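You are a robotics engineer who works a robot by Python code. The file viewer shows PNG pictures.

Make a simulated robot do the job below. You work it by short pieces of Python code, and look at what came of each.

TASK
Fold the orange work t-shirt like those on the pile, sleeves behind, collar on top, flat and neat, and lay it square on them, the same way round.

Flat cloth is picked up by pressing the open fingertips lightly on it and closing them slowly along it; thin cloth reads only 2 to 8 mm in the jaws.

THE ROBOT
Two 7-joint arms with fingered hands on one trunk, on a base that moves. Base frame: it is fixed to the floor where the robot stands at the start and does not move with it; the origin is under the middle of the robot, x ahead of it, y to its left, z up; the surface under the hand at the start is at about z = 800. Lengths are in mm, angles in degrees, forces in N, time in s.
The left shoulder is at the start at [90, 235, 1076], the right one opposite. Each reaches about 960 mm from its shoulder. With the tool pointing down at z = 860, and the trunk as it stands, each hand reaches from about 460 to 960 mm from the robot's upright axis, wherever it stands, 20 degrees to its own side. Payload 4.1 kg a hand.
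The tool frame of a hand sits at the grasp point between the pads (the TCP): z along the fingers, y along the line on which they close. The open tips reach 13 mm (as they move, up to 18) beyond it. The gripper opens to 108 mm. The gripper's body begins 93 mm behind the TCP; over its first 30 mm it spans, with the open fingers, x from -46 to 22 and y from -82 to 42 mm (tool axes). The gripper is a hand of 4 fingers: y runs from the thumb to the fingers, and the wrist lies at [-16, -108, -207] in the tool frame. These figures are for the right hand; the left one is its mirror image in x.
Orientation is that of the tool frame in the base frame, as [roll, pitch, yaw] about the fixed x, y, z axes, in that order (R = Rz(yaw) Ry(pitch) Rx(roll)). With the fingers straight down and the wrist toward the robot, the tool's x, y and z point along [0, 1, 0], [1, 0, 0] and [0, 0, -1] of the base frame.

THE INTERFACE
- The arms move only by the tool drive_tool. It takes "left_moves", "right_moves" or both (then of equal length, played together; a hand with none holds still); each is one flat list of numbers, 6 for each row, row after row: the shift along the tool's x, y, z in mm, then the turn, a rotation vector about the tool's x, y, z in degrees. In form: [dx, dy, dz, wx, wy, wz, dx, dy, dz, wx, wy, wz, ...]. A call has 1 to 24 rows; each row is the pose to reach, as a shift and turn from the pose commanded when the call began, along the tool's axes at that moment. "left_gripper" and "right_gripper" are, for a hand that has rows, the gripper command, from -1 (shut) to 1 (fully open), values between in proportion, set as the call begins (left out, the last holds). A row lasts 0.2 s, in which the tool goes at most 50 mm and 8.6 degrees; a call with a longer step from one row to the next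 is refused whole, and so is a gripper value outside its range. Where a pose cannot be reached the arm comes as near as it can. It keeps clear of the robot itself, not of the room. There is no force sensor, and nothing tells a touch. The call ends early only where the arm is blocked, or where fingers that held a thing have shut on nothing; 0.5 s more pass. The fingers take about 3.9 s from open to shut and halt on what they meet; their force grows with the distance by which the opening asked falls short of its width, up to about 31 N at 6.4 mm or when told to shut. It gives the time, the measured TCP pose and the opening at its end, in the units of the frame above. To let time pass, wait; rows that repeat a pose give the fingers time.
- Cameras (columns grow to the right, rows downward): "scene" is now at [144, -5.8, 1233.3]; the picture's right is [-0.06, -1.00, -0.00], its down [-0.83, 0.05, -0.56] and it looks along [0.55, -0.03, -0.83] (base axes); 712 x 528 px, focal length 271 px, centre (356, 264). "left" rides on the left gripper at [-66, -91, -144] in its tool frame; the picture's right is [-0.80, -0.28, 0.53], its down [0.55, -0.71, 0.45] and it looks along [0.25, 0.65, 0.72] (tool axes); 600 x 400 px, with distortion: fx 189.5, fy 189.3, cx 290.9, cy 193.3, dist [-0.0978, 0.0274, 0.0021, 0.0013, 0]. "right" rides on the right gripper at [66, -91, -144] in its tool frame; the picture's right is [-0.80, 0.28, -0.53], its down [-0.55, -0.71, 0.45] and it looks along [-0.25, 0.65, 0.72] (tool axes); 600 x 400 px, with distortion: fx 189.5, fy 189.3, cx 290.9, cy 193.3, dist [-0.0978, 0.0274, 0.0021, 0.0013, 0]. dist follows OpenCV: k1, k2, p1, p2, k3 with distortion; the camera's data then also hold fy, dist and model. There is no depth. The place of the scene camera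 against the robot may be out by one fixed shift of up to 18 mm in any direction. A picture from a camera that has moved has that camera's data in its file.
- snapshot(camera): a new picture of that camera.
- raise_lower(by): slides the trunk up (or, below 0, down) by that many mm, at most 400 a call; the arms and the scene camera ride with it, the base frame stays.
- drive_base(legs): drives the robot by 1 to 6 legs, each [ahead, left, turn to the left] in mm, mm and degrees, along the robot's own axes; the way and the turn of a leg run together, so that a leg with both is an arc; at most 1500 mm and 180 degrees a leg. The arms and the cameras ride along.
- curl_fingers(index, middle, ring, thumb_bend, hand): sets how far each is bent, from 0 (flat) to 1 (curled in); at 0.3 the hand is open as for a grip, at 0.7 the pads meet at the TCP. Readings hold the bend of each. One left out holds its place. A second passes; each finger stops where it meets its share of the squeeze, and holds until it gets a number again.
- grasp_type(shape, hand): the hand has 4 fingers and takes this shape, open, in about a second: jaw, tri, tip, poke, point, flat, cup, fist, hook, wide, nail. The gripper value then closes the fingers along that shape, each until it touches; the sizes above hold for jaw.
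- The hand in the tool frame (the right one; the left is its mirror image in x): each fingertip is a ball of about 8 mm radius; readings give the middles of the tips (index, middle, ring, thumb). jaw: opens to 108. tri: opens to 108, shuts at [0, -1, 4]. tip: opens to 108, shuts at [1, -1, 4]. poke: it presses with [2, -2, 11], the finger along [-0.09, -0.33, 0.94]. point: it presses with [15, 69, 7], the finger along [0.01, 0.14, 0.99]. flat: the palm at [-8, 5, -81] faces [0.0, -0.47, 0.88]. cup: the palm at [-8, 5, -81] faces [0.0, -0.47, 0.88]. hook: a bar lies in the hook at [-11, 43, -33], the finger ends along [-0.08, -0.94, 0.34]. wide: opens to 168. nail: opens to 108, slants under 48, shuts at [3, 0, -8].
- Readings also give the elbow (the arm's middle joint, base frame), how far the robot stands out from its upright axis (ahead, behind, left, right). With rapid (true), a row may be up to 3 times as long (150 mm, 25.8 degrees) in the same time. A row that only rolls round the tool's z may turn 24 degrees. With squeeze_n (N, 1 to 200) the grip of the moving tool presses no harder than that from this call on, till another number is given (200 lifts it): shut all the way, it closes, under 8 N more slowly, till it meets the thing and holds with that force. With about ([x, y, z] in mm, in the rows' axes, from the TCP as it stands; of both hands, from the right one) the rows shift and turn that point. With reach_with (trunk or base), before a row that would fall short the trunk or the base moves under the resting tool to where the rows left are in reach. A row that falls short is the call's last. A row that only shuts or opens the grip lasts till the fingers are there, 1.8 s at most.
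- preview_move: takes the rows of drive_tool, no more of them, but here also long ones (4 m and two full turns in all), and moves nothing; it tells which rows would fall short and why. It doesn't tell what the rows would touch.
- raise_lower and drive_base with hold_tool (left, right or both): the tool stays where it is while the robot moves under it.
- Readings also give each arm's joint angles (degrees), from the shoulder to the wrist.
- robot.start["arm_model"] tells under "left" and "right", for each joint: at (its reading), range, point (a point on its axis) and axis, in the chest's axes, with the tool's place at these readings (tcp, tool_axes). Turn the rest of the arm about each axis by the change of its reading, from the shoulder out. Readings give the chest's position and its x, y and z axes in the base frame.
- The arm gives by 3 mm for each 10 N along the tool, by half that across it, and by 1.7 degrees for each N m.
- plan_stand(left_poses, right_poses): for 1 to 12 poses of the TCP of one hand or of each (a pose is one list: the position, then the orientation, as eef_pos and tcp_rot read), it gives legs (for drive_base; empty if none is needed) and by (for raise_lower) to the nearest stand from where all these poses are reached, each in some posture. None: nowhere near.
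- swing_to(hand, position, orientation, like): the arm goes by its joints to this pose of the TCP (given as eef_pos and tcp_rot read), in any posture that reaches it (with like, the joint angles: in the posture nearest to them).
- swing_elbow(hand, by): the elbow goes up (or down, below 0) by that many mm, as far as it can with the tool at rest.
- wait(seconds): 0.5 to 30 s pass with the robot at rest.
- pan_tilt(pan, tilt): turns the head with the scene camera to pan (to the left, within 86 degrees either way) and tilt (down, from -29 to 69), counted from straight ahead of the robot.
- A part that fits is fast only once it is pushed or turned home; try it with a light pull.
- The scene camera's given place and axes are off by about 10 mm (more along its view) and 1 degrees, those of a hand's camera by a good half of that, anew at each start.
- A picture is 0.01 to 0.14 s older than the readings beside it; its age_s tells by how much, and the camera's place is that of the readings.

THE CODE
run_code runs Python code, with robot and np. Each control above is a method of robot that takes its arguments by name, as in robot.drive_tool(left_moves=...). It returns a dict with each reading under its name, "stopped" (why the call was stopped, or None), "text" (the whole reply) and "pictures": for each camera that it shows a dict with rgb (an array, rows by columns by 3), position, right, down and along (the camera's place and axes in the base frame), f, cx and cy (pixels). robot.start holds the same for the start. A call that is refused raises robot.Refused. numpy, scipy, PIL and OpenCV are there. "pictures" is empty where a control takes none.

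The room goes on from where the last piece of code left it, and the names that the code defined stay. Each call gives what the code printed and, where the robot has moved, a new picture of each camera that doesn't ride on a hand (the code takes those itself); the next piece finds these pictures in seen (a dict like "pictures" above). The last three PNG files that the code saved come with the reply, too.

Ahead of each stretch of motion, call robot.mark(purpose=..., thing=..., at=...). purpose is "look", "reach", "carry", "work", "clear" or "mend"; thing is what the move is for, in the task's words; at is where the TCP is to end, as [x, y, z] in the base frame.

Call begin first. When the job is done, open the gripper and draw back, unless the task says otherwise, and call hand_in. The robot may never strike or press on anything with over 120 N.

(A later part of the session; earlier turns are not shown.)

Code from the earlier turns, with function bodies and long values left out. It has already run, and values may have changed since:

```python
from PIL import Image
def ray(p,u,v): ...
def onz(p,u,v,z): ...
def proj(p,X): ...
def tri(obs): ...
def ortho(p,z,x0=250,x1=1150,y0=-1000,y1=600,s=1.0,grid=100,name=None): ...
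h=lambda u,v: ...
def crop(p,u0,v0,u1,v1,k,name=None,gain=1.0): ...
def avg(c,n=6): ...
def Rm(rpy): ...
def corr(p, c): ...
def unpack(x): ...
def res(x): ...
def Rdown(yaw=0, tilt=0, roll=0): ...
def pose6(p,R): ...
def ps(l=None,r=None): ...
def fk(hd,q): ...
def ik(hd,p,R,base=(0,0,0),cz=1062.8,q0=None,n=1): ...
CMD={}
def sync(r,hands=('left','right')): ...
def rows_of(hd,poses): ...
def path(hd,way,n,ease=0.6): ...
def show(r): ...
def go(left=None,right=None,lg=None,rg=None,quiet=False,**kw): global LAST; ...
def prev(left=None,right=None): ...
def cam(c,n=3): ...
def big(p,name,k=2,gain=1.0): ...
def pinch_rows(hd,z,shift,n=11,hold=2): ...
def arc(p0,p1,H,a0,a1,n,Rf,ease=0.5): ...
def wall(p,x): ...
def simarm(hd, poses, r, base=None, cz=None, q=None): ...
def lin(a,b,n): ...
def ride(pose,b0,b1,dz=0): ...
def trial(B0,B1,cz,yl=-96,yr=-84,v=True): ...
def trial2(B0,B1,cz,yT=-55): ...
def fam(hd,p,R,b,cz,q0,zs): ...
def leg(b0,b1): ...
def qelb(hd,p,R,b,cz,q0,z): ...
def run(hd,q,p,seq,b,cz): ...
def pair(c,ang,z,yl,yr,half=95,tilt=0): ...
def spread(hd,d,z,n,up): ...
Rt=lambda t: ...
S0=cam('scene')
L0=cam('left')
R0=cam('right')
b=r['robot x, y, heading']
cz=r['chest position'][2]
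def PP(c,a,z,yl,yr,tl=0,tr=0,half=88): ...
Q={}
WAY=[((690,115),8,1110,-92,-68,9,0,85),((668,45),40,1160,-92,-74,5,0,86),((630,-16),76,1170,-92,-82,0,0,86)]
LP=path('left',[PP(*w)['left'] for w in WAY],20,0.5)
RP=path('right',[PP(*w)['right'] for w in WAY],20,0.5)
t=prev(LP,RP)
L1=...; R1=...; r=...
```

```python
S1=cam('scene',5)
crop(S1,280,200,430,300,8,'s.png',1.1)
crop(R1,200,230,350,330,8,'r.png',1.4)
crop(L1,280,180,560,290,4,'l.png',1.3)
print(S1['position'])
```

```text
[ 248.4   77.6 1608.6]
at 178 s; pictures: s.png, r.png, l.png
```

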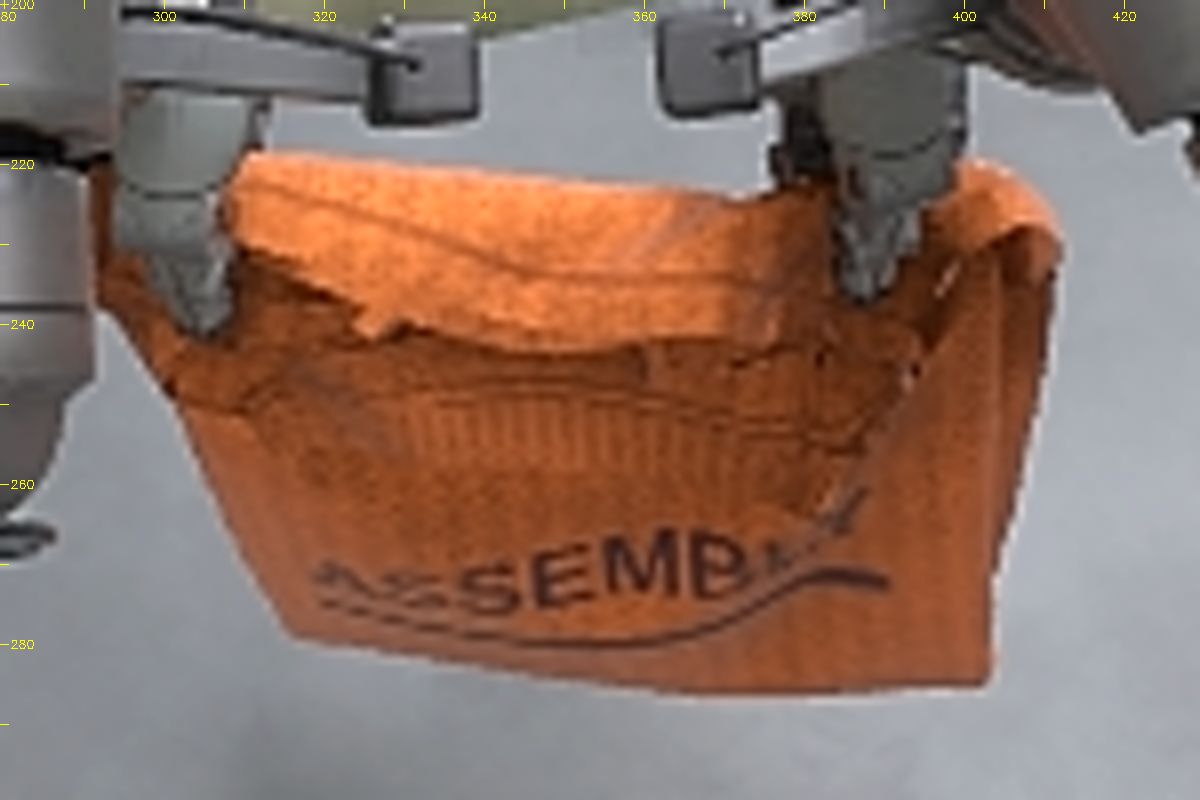

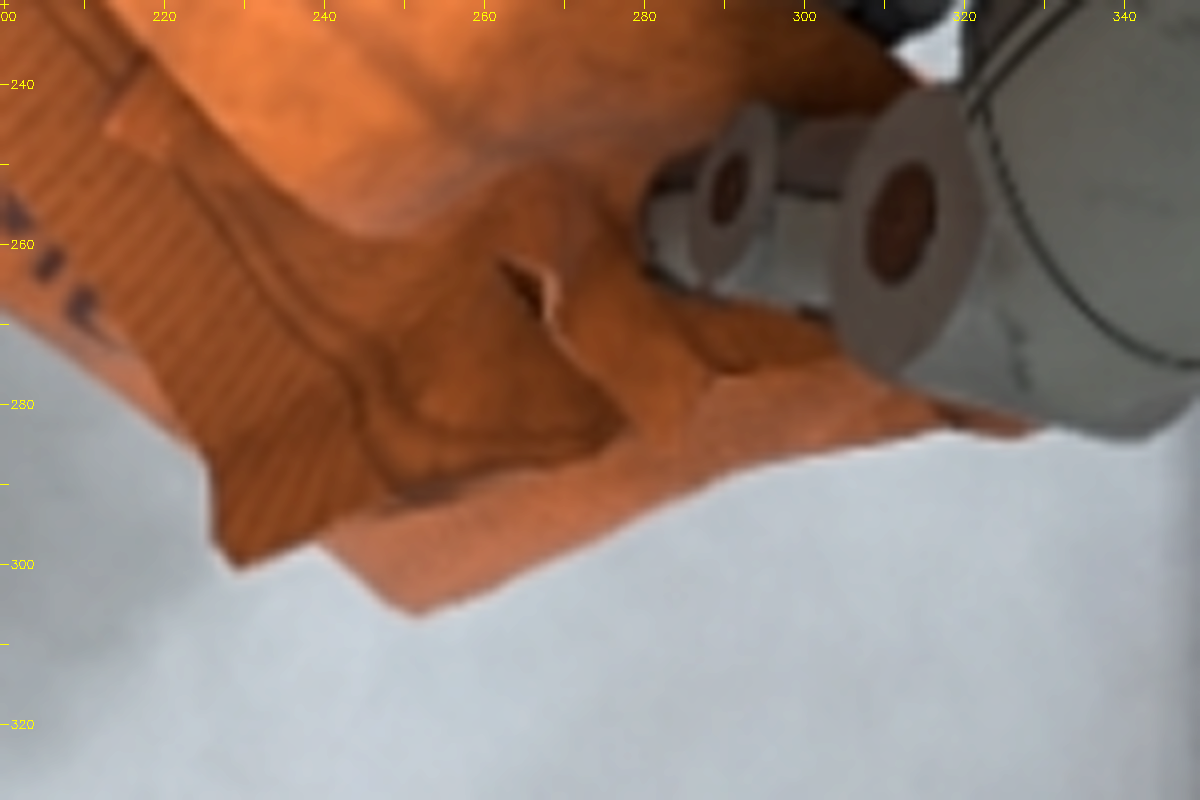

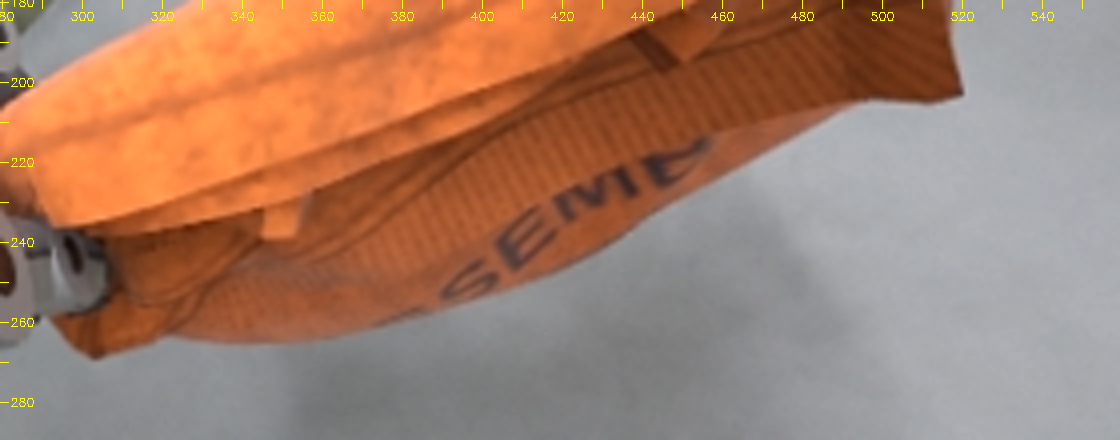

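```python
pc=(np.array(r['left_eef_pos'])+r['right_eef_pos'])/2
u=np.array([np.cos(np.radians(76)),np.sin(np.radians(76)),0]);f=np.array([u[1],-u[0],0])
def loc(p): d=np.array(p)-pc;return np.array([d@f,d@u,d[2]]).round(1)
a,e=tri([(S1,403,285),(R1,251.5,306)]);print('bottom right',a,e,loc(a))
a,e=tri([(S1,381,264.5),(R1,229,300.5),(L1,520,203)]);print('collar tip right',a,e,loc(a))
for z in (910,920,930,940):
    print(z,loc(onz(S1,315.5,278.5,z)),loc(onz(S1,403,285,z)),loc(onz(S1,365,286,z)))
print('thumbs',proj(S1,np.array([632.5,71.2,1167.9])),proj(S1,np.array([591.7,-99.9,1166.7])))
a,e=tri([(S1,355,272),(L1,411,237),(R1,183,244)]);print('E',a,e,loc(a))
```

```text
bottom right [ 566.7 -160.2  956.6] [1.2, 1.2] [ -26.4 -154.2 -214.1]
collar tip right [ 547.3  -74.  1122.9] [1.0, 2.1, 1.7] [-66.  -75.2 -47.9]
910 [  36.1   95.8 -260.8] [  -0.8 -164.  -260.8] [   2.1  -51.1 -260.8]
920 [  29.9   94.4 -250.8] [  -6.4 -161.6 -250.8] [  -3.6  -50.4 -250.8]
930 [  23.8   93.  -240.8] [ -12.  -159.3 -240.8] [  -9.2  -49.7 -240.8]
940 [  17.7   91.6 -230.8] [ -17.6 -156.9 -230.8] [ -14.9  -49.  -230.8]
thumbs [304.5 237.1] [387.2 233.3]
E [ 597.7  -20.5 1043.3] [8.8, 2.3, 6.6] [ -30.1  -11.1 -127.5]
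at 178 s; pictures: none, as the robot has not moved
```

```python
print(onz(S0,369,296,806),onz(S0,341.5,226.5,810))
print(tri([(L0,*h(718,107)),(R0,*h(715,290))]),onz(L0,*h(718,107),810),onz(R0,*h(606,151),810),onz(L0,*h(500,285),810))
ortho(S0,808,480,900,-150,350,2.2,50,'o.png');
```

```text
[563.  -57.6 806. ] [825.8 -52.9 810. ]
(array([643.3, 129.4, 895.6]), [5.4, 5.4]) [ 519.3 -140.7  810. ] [ 836.7 -124.2  810. ] [ 825.9 -138.8  810. ]
at 178 s; pictures: o.png
```

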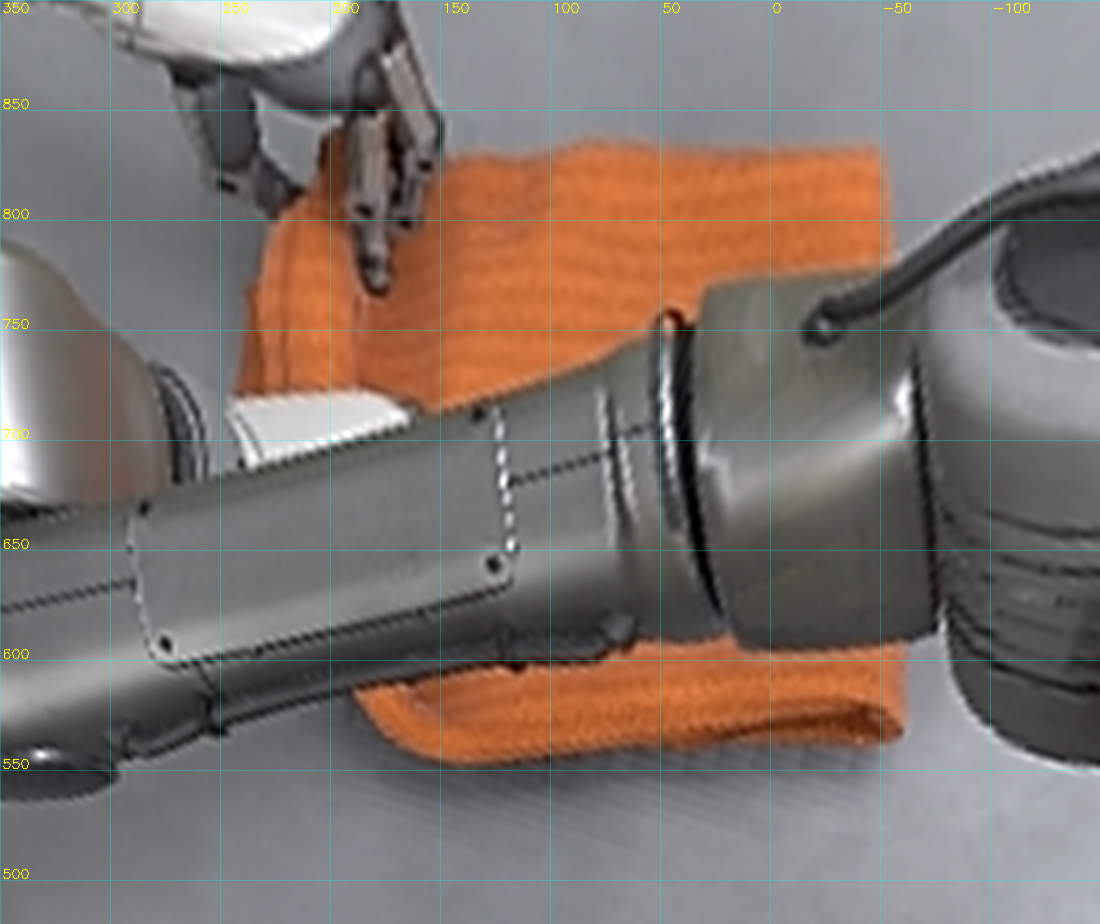

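```python
b0=r['robot x, y, heading'];b1=[0,-704,0]
lg_=leg(b0,b1);print(lg_)
robot.mark(purpose='carry',thing='orange work t-shirt',at=[536,-619,1170])
r=robot.drive_base(legs=[lg_])
sync(r);show(r)
L2=cam('left');R2=cam('right');S2=cam('scene',5)
big(L2,'l.png',2);big(R2,'r.png',2);crop(S2,260,150,460,350,5,'s.png',1.1)
```

```text
[-8.631886152322794, -827.8877842306284, 14.1]
t 183.2 stopped None base [-3.1, -697.8, -0.2] chest [4.1, -697.0, 1431.9]
left [ 537.  -617.9 1170.5] err [0. 0. 0.] [0. 0. 0.] open 0.0 bend [0.7, 0.71, 0.71, 0.64] q [55.9, 43.6, -66.8, 135.6, 31.3, -100.5, 89.5] elbow [389.0, -268.0, 1303.0]
    tips tool [[-9.7, 2.2, 4.2], [9.5, 3.2, 4.8], [27.0, 2.7, 0.6], [-0.1, -17.9, 2.6]] base [[538.8, -627.6, 1166.2], [540.6, -608.5, 1165.8], [540.7, -591.0, 1170.1], [519.1, -617.3, 1167.8]]
right [ 537.6 -790.  1171. ] err [0. 0. 0.] [0. 0. 0.] open 0.0 bend [0.7, 0.71, 0.71, 0.65] q [92.5, 55.1, -109.8, 137.1, 33.5, -68.0, 112.0] elbow [409.0, -1132.0, 1519.0]
    tips tool [[8.7, 1.8, 4.2], [-8.2, 2.8, 5.3], [-28.6, 2.3, -0.2], [-1.4, -17.7, 4.3]] base [[538.1, -781.1, 1166.8], [541.5, -797.7, 1165.7], [544.0, -818.0, 1171.2], [520.3, -793.9, 1166.7]]
at 183 s; pictures: scene, l.png, r.png, s.png
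```

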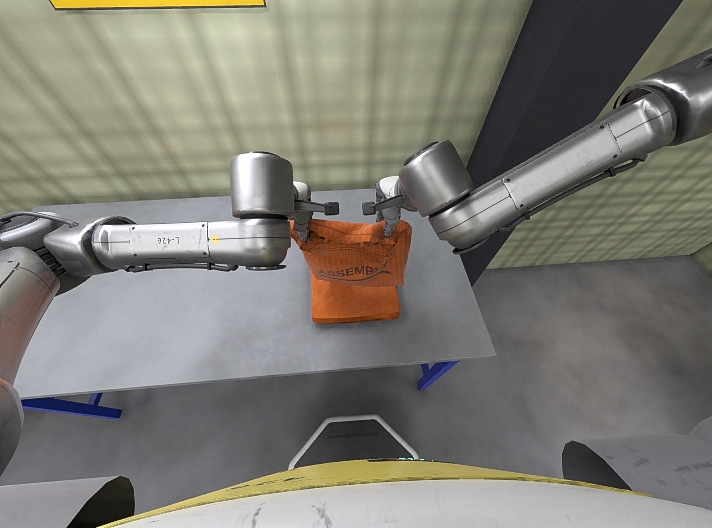

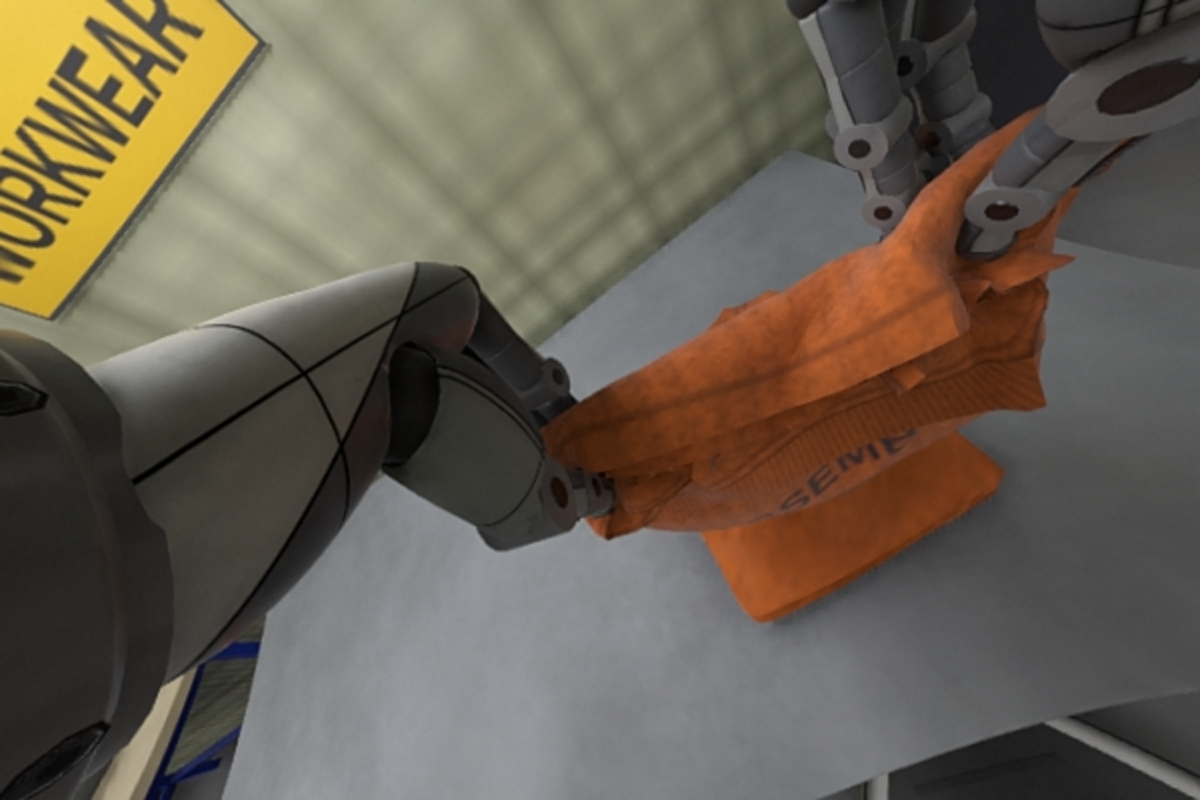

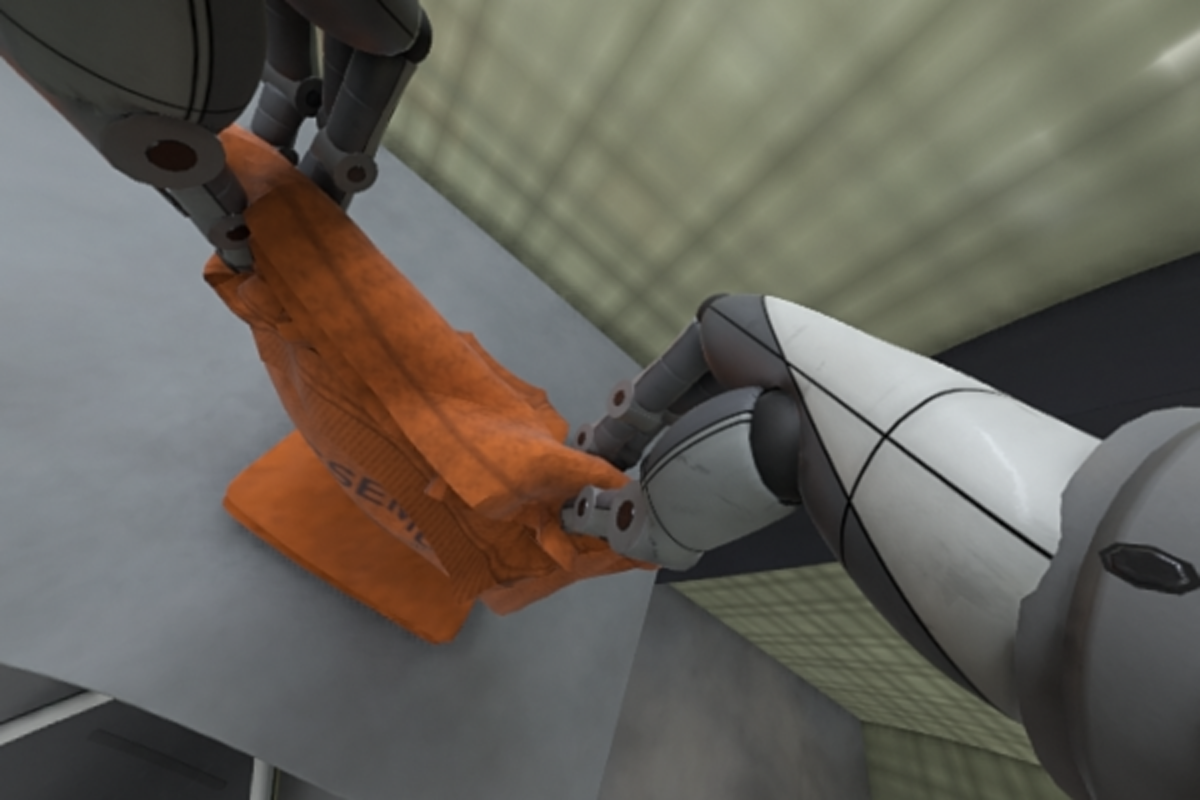

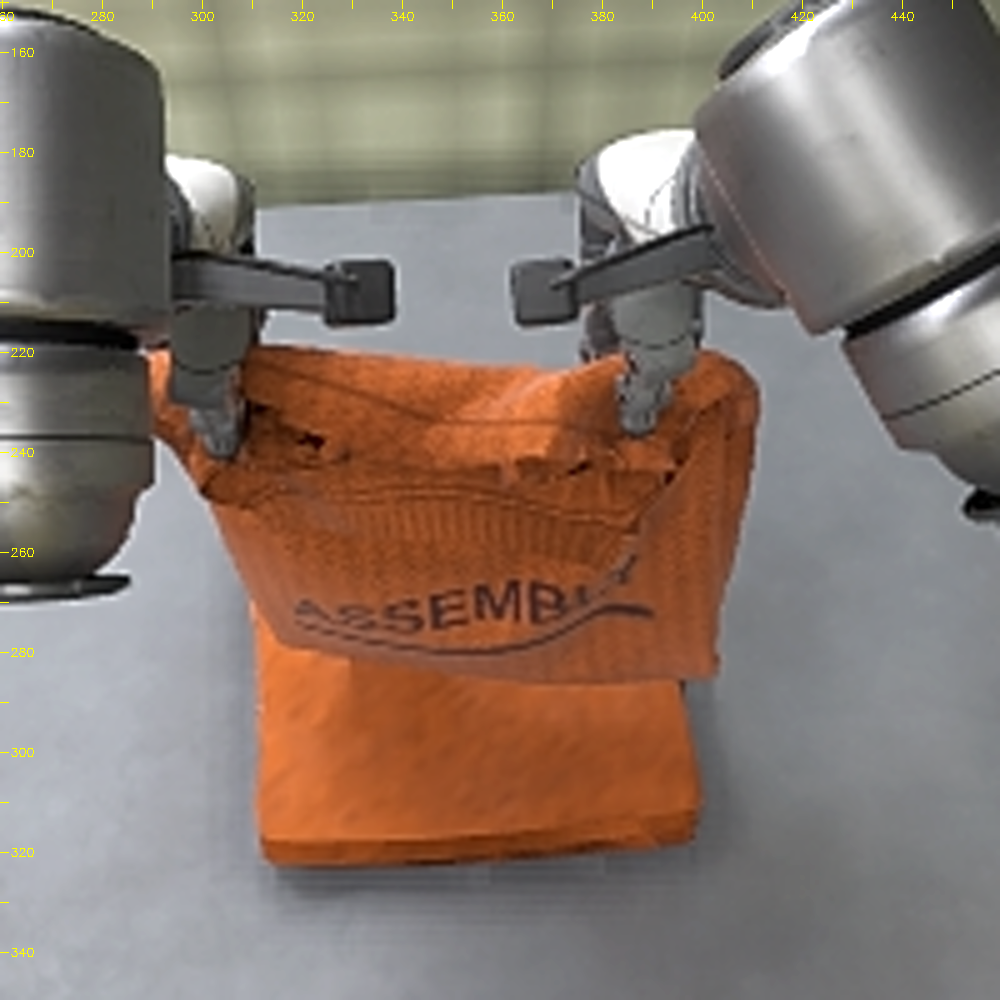

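```python
a=ortho(S2,852,420,720,-900,-530,1.8,50);b_=ortho(L2,852,420,720,-900,-530,1.8,50);c=ortho(R2,852,420,720,-900,-530,1.8,50)
Image.fromarray(np.clip(np.vstack([np.hstack([a,a*0]),np.hstack([b_,c])])*1.25,0,255).astype(np.uint8)).save('o.png')
print(onz(S2,311.5,317,852),onz(S2,399.5,311,852))
print(tri([(S2,311.5,317),(L2,*h(757,620)),(R2,*h(226,497))]))
print(tri([(S2,399.5,311),(L2,*h(1003,470)),(R2,*h(445,640))]))
print('pile collar tips',tri([(L2,*h(727,308)),(R2,*h(470,331))]),tri([(L2,*h(770,291)),(R2,*h(544,388))]))
print('hanging br',tri([(S2,403,285),(R2,*h(503,613))]))
```

```text
[ 475.5 -591.2  852. ] [ 479.3 -856.2  852. ]
(array([ 470.7, -597.2,  858.3]), [5.3, 4.0, 4.4])
(array([ 479.7, -855.7,  854.3]), [1.3, 3.5, 3.3])
pile collar tips (array([ 545.7, -708. , 1185.8]), [0.2, 0.2]) (array([ 605.1, -754.3, 1110.1]), [4.9, 4.9])
hanging br (array([ 512. , -858.3,  953.7]), [1.3, 1.3])
at 183 s; pictures: o.png
```

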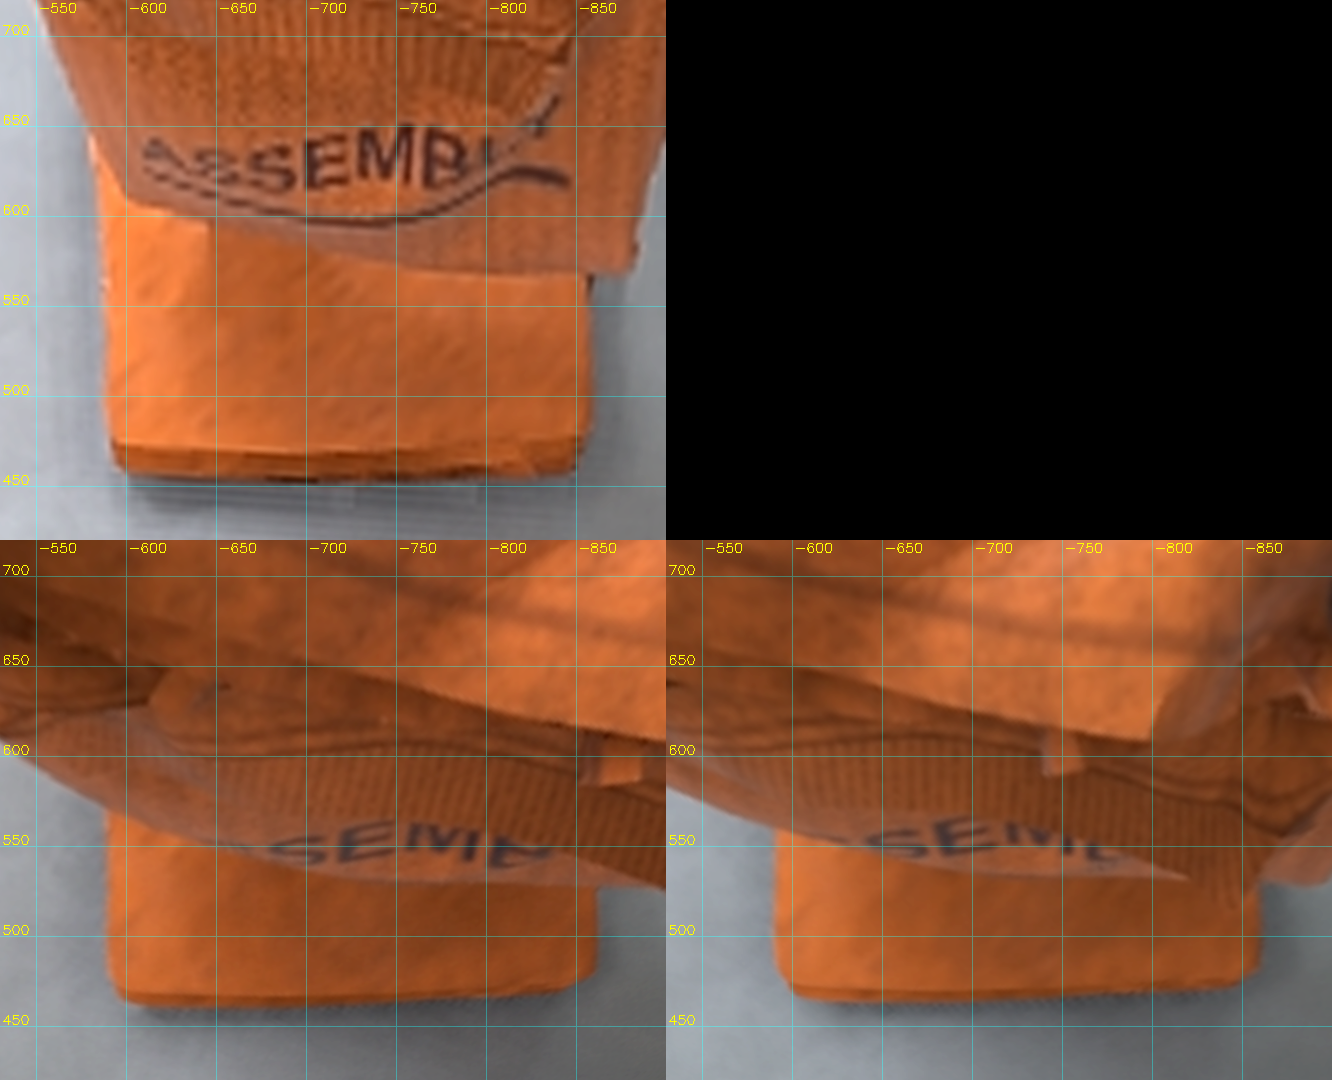

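```python
c=np.array([494,-697]);ang=96.5
T=PP(c,ang,1170,-92,-82,0,0,86)
LP=path('left',[T['left']],6,0.7);RP=path('right',[T['right']],6,0.7)
t=prev(LP,RP)
for hd,P in (('left',LP),('right',RP)):
    o=simarm(hd,P,r);print(hd,o[-1][0],o[-1][1],o[-1][2])
if 'every row is in reach' in t:
    robot.mark(purpose='carry',thing='orange work t-shirt',at=[float(T['left'][0][0]),float(T['left'][0][1]),1095])
    r=go(LP,RP)
    r=robot.raise_lower(by=-75);sync(r);show(r)
    L3=cam('left');R3=cam('right');S3=cam('scene',5)
    a=ortho(S3,852,420,720,-900,-530,1.8,50);b_=ortho(L3,852,420,720,-900,-530,1.8,50);c_=ortho(R3,852,420,720,-900,-530,1.8,50)
    Image.fromarray(np.clip(np.vstack([np.hstack([a,a*0]),np.hstack([b_,c_])])*1.25,0,255).astype(np.uint8)).save('o.png')
    crop(S3,260,180,460,360,5,'s.png',1.1)
```

```text
every row is in reach
left fingertips at the last pose, as now bent (base frame): [[487.0, -621.0, 1166.0], [488.0, -601.0, 1165.0], [485.0, -584.0, 1169.0], [467.0, -612.0, 1167.0]]
right fingertips at the last pose, as now bent (base frame): [[503.0, -772.0, 1166.0], [509.0, -789.0, 1165.0], [513.0, -808.0, 1170.0], [487.0, -787.0, 1166.0]]
left [  53.4   41.6  -68.4  142.4   29.5 -111.2   99.1] 0.000846690438149328 [ 382.  -275.8 1284.4]
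right [  91.4   55.5 -110.9  140.3   29.7  -66.6  109.7] 0.0002976992031131115 [  404.8 -1137.   1515.2]
t 185.9 stopped None base [-3.1, -697.7, -0.2] chest [3.7, -696.7, 1431.9]
left [ 484.4 -611.2 1170. ] err [0.1 0.4 0. ] [-0.2  0.1  0.1] open 0.0 bend [0.7, 0.71, 0.71, 0.64] q [53.2, 41.1, -68.0, 143.5, 29.2, -112.6, 99.4] elbow [383.0, -277.0, 1280.0]
    tips tool [[-9.7, 2.2, 4.2], [9.5, 3.2, 4.8], [27.0, 2.7, 0.6], [-0.1, -17.9, 2.6]] base [[487.4, -620.7, 1165.8], [486.8, -601.5, 1165.2], [484.9, -584.1, 1169.3], [466.6, -612.7, 1167.4]]
right [ 503.6 -781.2 1169.9] err [-0.1  1.2 -0.1] [-0.2 -0.3  0.1] open 0.0 bend [0.7, 0.71, 0.71, 0.65] q [91.1, 55.5, -110.3, 141.7, 29.2, -68.6, 110.0] elbow [407.0, -1137.0, 1512.0]
    tips tool [[8.7, 1.8, 4.2], [-8.2, 2.8, 5.3], [-28.6, 2.3, -0.2], [-1.4, -17.7, 4.3]] base [[503.2, -772.3, 1165.7], [508.4, -788.5, 1164.7], [513.0, -808.3, 1170.3], [486.8, -787.0, 1165.5]]
t 187.6 stopped None base [-3.1, -697.7, -0.2] chest [3.3, -696.7, 1356.7]
left [ 484.  -611.6 1095.6] err [0. 0. 0.] [0. 0. 0.] open 0.0 bend [0.7, 0.71, 0.71, 0.64] q [53.7, 41.4, -68.4, 143.6, 29.5, -112.4, 100.0] elbow [385.0, -276.0, 1209.0]
    tips tool [[-9.7, 2.2, 4.2], [9.5, 3.2, 4.8], [27.0, 2.7, 0.6], [-0.1, -17.9, 2.6]] base [[487.0, -621.1, 1091.4], [486.4, -601.9, 1090.8], [484.5, -584.5, 1094.9], [466.2, -613.1, 1093.0]]
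right [ 503.5 -781.3 1095.6] err [0. 0. 0.] [0. 0. 0.] open 0.0 bend [0.7, 0.71, 0.71, 0.65] q [91.8, 55.5, -110.9, 141.7, 29.3, -68.1, 110.4] elbow [407.0, -1136.0, 1440.0]
    tips tool [[8.7, 1.8, 4.2], [-8.2, 2.8, 5.3], [-28.6, 2.3, -0.2], [-1.4, -17.7, 4.3]] base [[503.1, -772.4, 1091.4], [508.3, -788.6, 1090.3], [512.9, -808.4, 1095.9], [486.7, -787.1, 1091.3]]
at 188 s; pictures: scene, o.png, s.png
```

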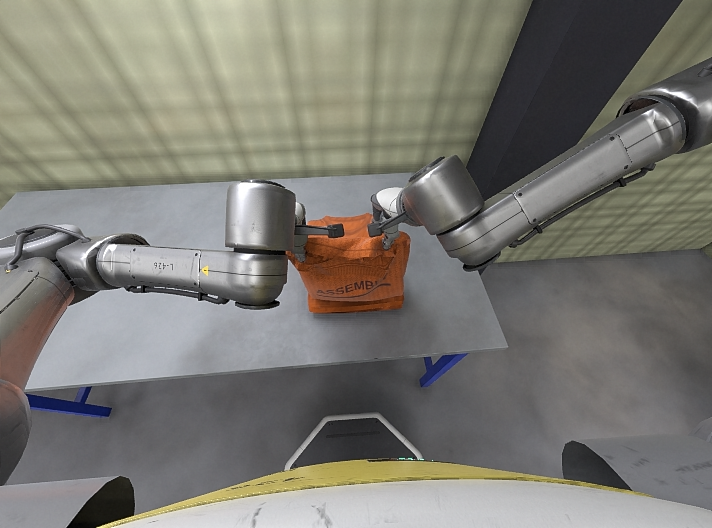

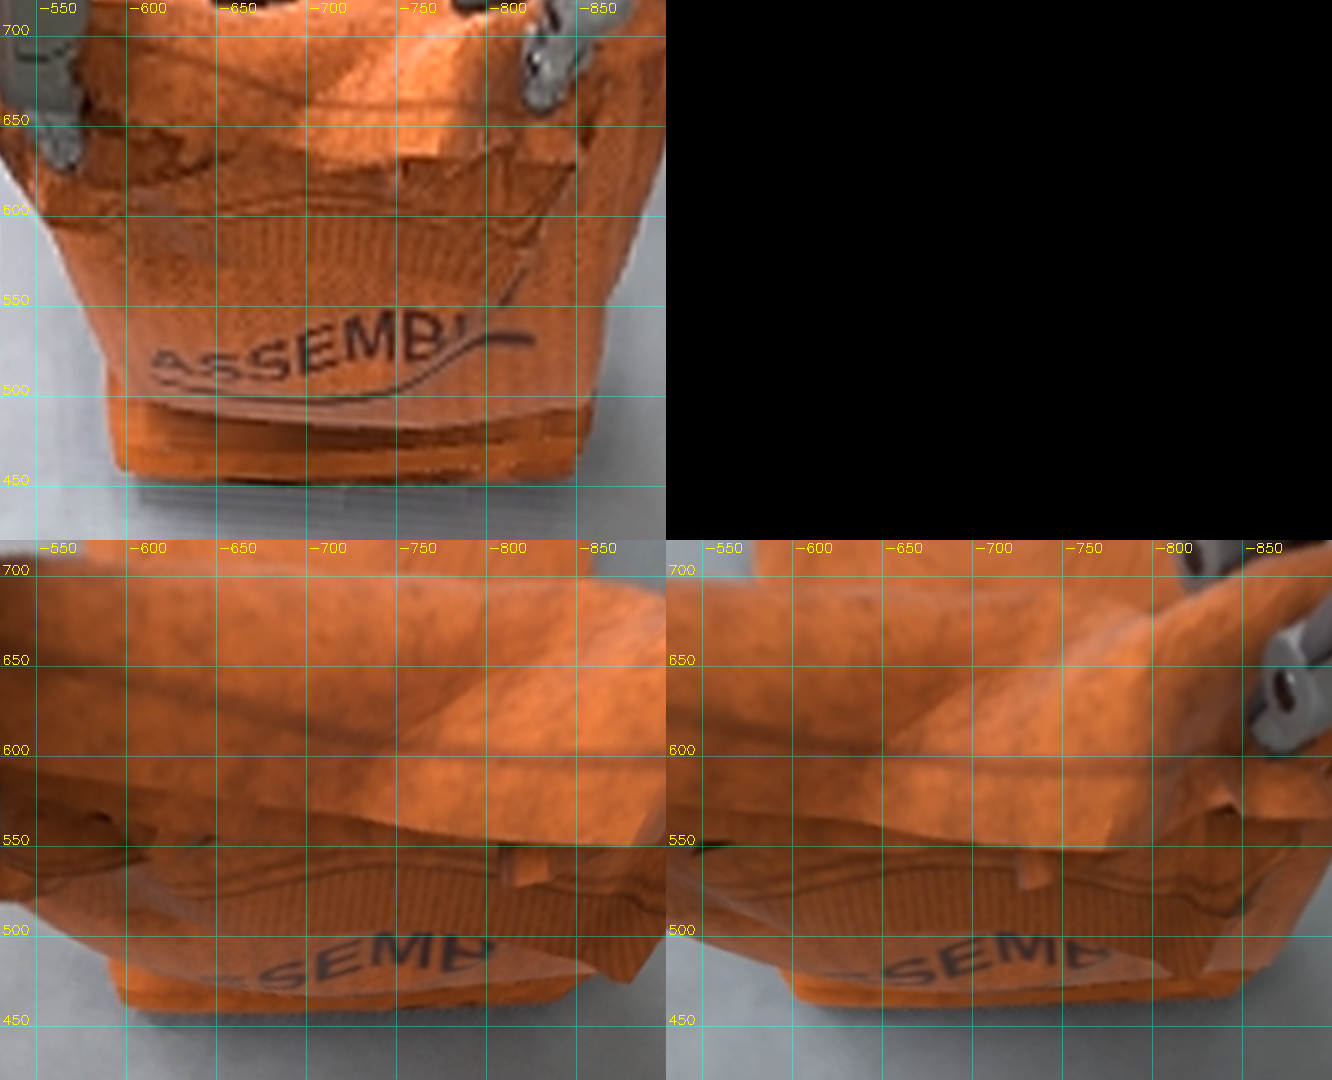

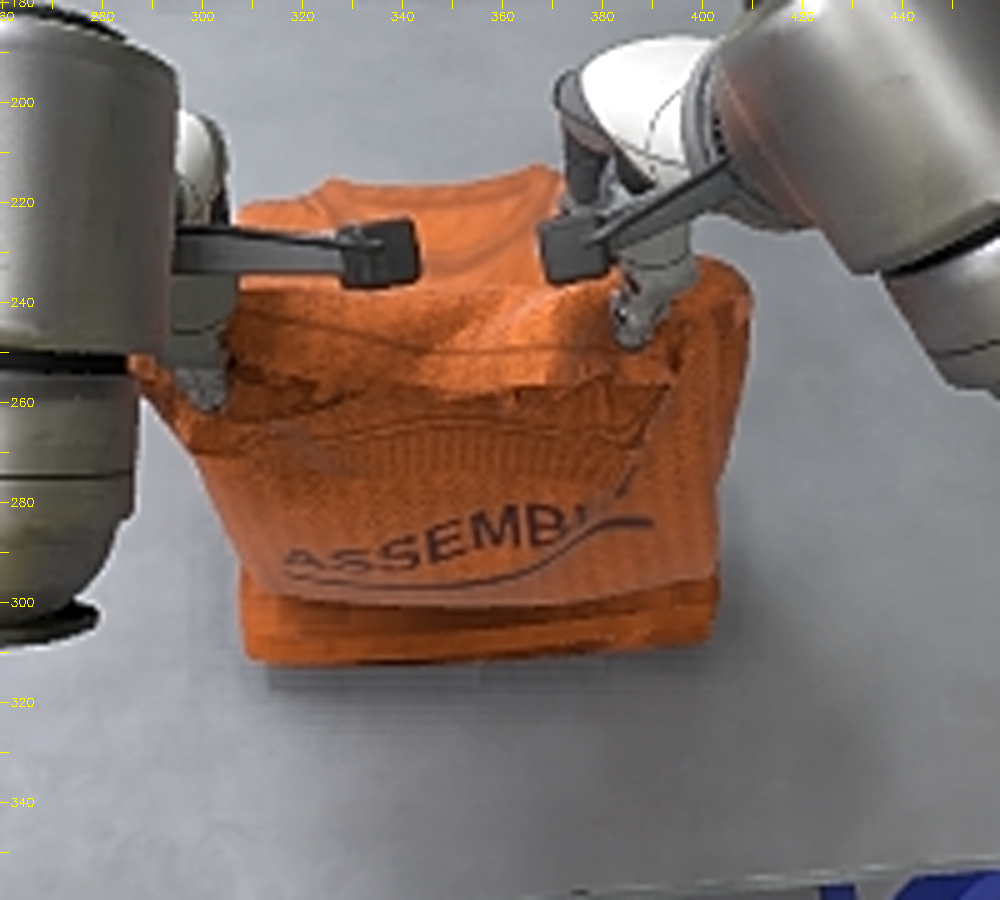

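```python
W=[((498,-697),96.3,1073,-92,-82,0,0,86),((545,-700),95,1050,-92,-82,-4,-4,86),((612,-705),93.5,1005,-92,-82,-12,-12,86),((668,-709),92,948,-92,-82,-20,-20,86),((686,-710),91.5,918,-92,-82,-25,-25,86)]
LP=path('left',[PP(*w)['left'] for w in W],18,0.5);RP=path('right',[PP(*w)['right'] for w in W],18,0.5)
t=prev(LP,RP)
for hd,P in (('left',LP),('right',RP)):
    o=simarm(hd,P,r);print(hd,o[-1][0],max(a[1] for a in o),o[-1][2],min(a[2][2] for a in o))
if 'every row is in reach' in t:
    robot.mark(purpose='carry',thing='orange work t-shirt',at=[float(v) for v in LP[-1][0]])
    r=go(LP,RP)
    L4=cam('left');R4=cam('right');S4=cam('scene',5)
    ortho(S4,862,420,900,-920,-520,2.2,50,'o.png')
    big(L4,'l.png',2,1.2);big(R4,'r.png',2,1.2)
```

```text
every row is in reach
left fingertips at the last pose, as now bent (base frame): [[685.0, -633.0, 914.0], [686.0, -613.0, 912.0], [687.0, -596.0, 916.0], [668.0, -623.0, 923.0]]
right fingertips at the last pose, as now bent (base frame): [[687.0, -786.0, 913.0], [690.0, -804.0, 911.0], [695.0, -823.0, 916.0], [671.0, -799.0, 921.0]]
left [ 59.5  26.  -68.3  74.6  55.3 -75.2  59.7] 0.0035952155772202596 [ 421.9 -379.9 1201.3] 1200.74192068593
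right [  83.3   29.8 -110.7   76.2   84.9  -44.8   59.3] 0.009003288359603312 [  462.7 -1001.3  1340.5] 1340.4796821682075
t 192.5 stopped None base [-3.1, -697.7, -0.2] chest [5.5, -696.7, 1355.3]
left [ 684.7 -623.8  918.2] err [1.  0.2 0.2] [ 0.1 -0.2 -0. ] open 0.0 bend [0.7, 0.71, 0.71, 0.65] q [59.2, 27.0, -67.9, 77.6, 54.2, -76.4, 61.2] elbow [422.0, -372.0, 1199.0]
    tips tool [[-9.7, 2.2, 4.2], [11.6, 2.6, 3.1], [26.6, 1.3, 0.7], [1.1, -17.8, 4.1]] base [[684.9, -633.5, 913.4], [685.9, -612.2, 914.3], [685.8, -597.2, 917.1], [666.8, -622.6, 921.9]]
right [ 688.8 -795.2  917. ] err [ 0.5  0.8 -1. ] [0.3 0.  0.1] open 0.0 bend [0.71, 0.71, 0.71, 0.65] q [85.5, 30.6, -113.5, 79.2, 84.9, -42.7, 61.9] elbow [466.0, -1002.0, 1352.0]
    tips tool [[8.6, 0.5, 3.8], [-8.2, 2.8, 5.3], [-28.6, 2.3, -0.2], [-1.0, -19.2, 3.7]] base [[686.2, -786.9, 913.4], [690.5, -803.2, 911.0], [695.7, -823.0, 916.1], [670.3, -799.4, 921.8]]
at 193 s; pictures: scene, o.png, l.png, r.png
```

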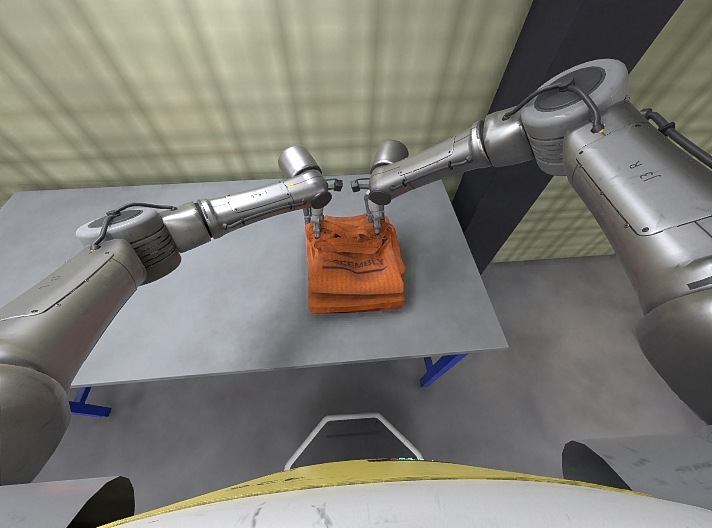

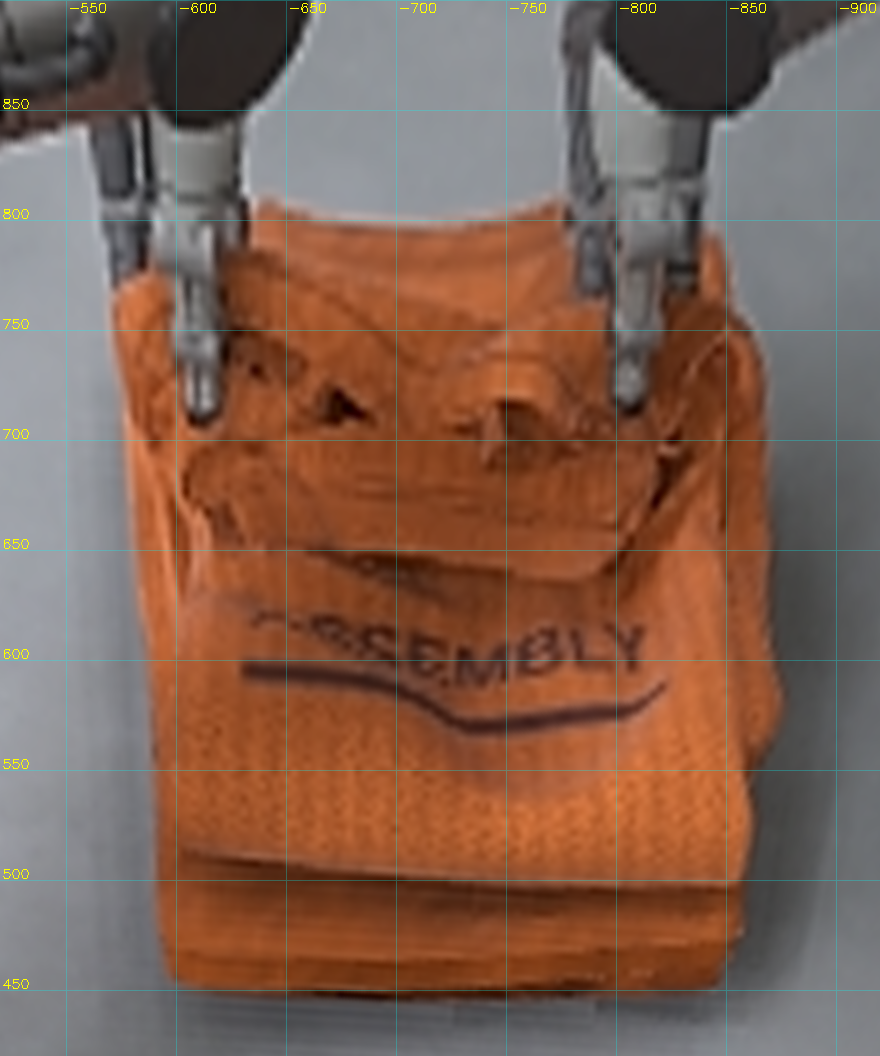

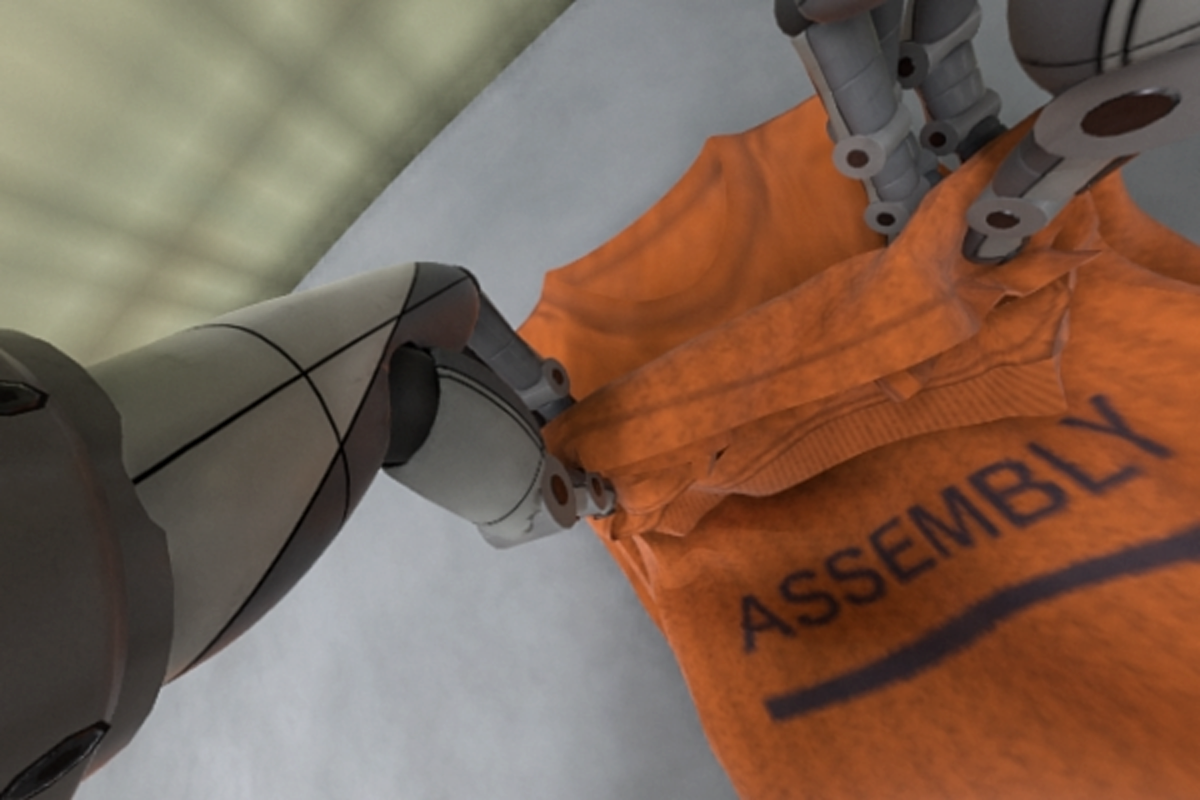

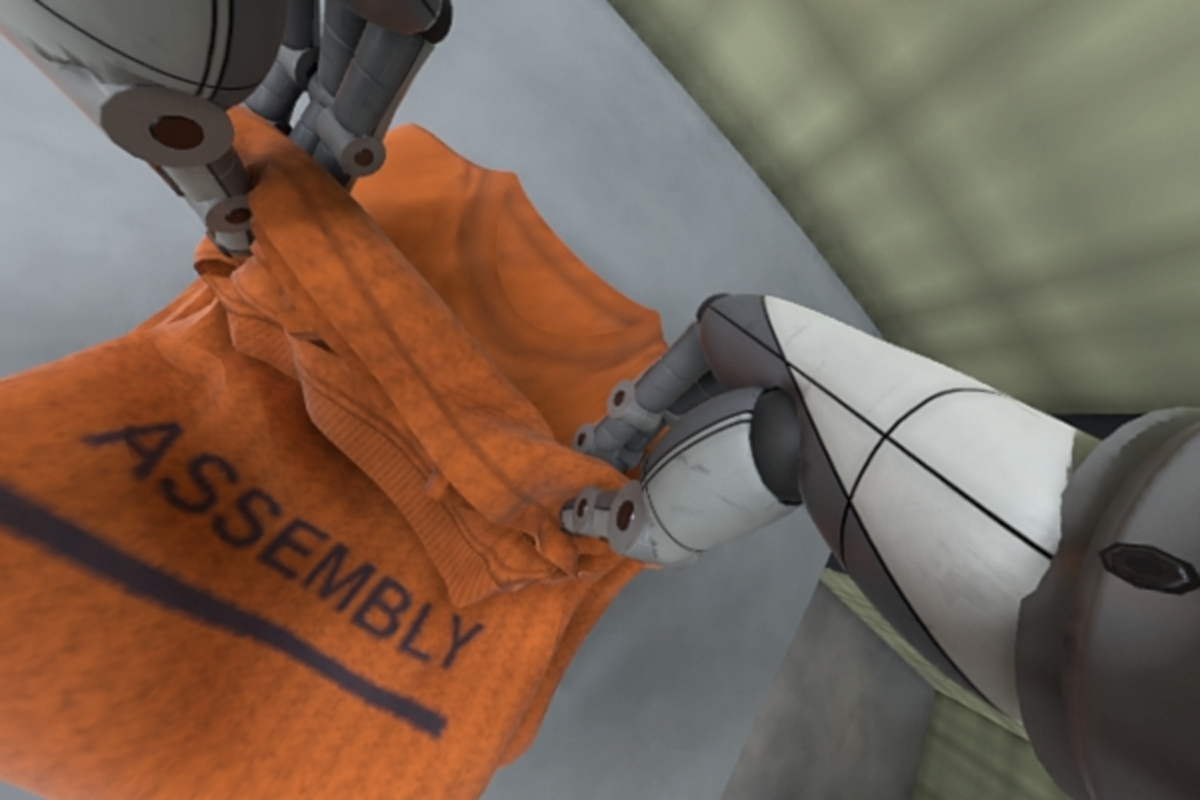

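```python
crop(S4,290,195,420,325,8,'s.png',1.15)
a=ortho(L4,875,480,860,-920,-520,1.8,50);b_=ortho(R4,875,480,860,-920,-520,1.8,50)
Image.fromarray(np.clip(np.hstack([a,b_])*1.25,0,255).astype(np.uint8)).save('o.png')
print('A',tri([(L4,*h(745,645)),(R4,*h(85,440))]))
print('underline left',tri([(L4,*h(770,708)),(S4,323,266)]))
print('underline right',tri([(R4,*h(442,725)),(S4,387,265.5)]))
print('Y',tri([(L4,*h(1170,455)),(R4,*h(447,668))]))
print('M',tri([(L4,*h(940,555)),(R4,*h(300,590))]))
print('pile collar tips',tri([(L4,*h(546,270)),(R4,*h(516,173))]),tri([(L4,*h(709,137)),(R4,*h(659,311))]))
print('collar tip right',tri([(L4,*h(1068,412)),(R4,*h(457,607))]))
print('collar tip left',tri([(L4,*h(683,537)),(R4,*h(236,348))]))
```

```text
A (array([ 579. , -641.6,  901.7]), [0.9, 0.9])
underline left (array([ 561. , -639.9,  917.3]), [1.1, 1.1])
underline right (array([ 565. , -817.2,  899.1]), [0.4, 0.4])
Y (array([ 577.7, -808.1,  887.8]), [2.2, 2.2])
M (array([ 565.5, -733.4,  871.8]), [0.3, 0.3])
pile collar tips (array([ 833.6, -642.6,  834.3]), [1.1, 1.1]) (array([ 828.7, -788.8,  847.7]), [0.2, 0.2])
collar tip right (array([ 608.3, -786. ,  910.6]), [2.3, 2.3])
collar tip left (array([ 627.7, -636.4,  875.5]), [2.0, 2.0])
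at 193 s; pictures: s.png, o.png
```

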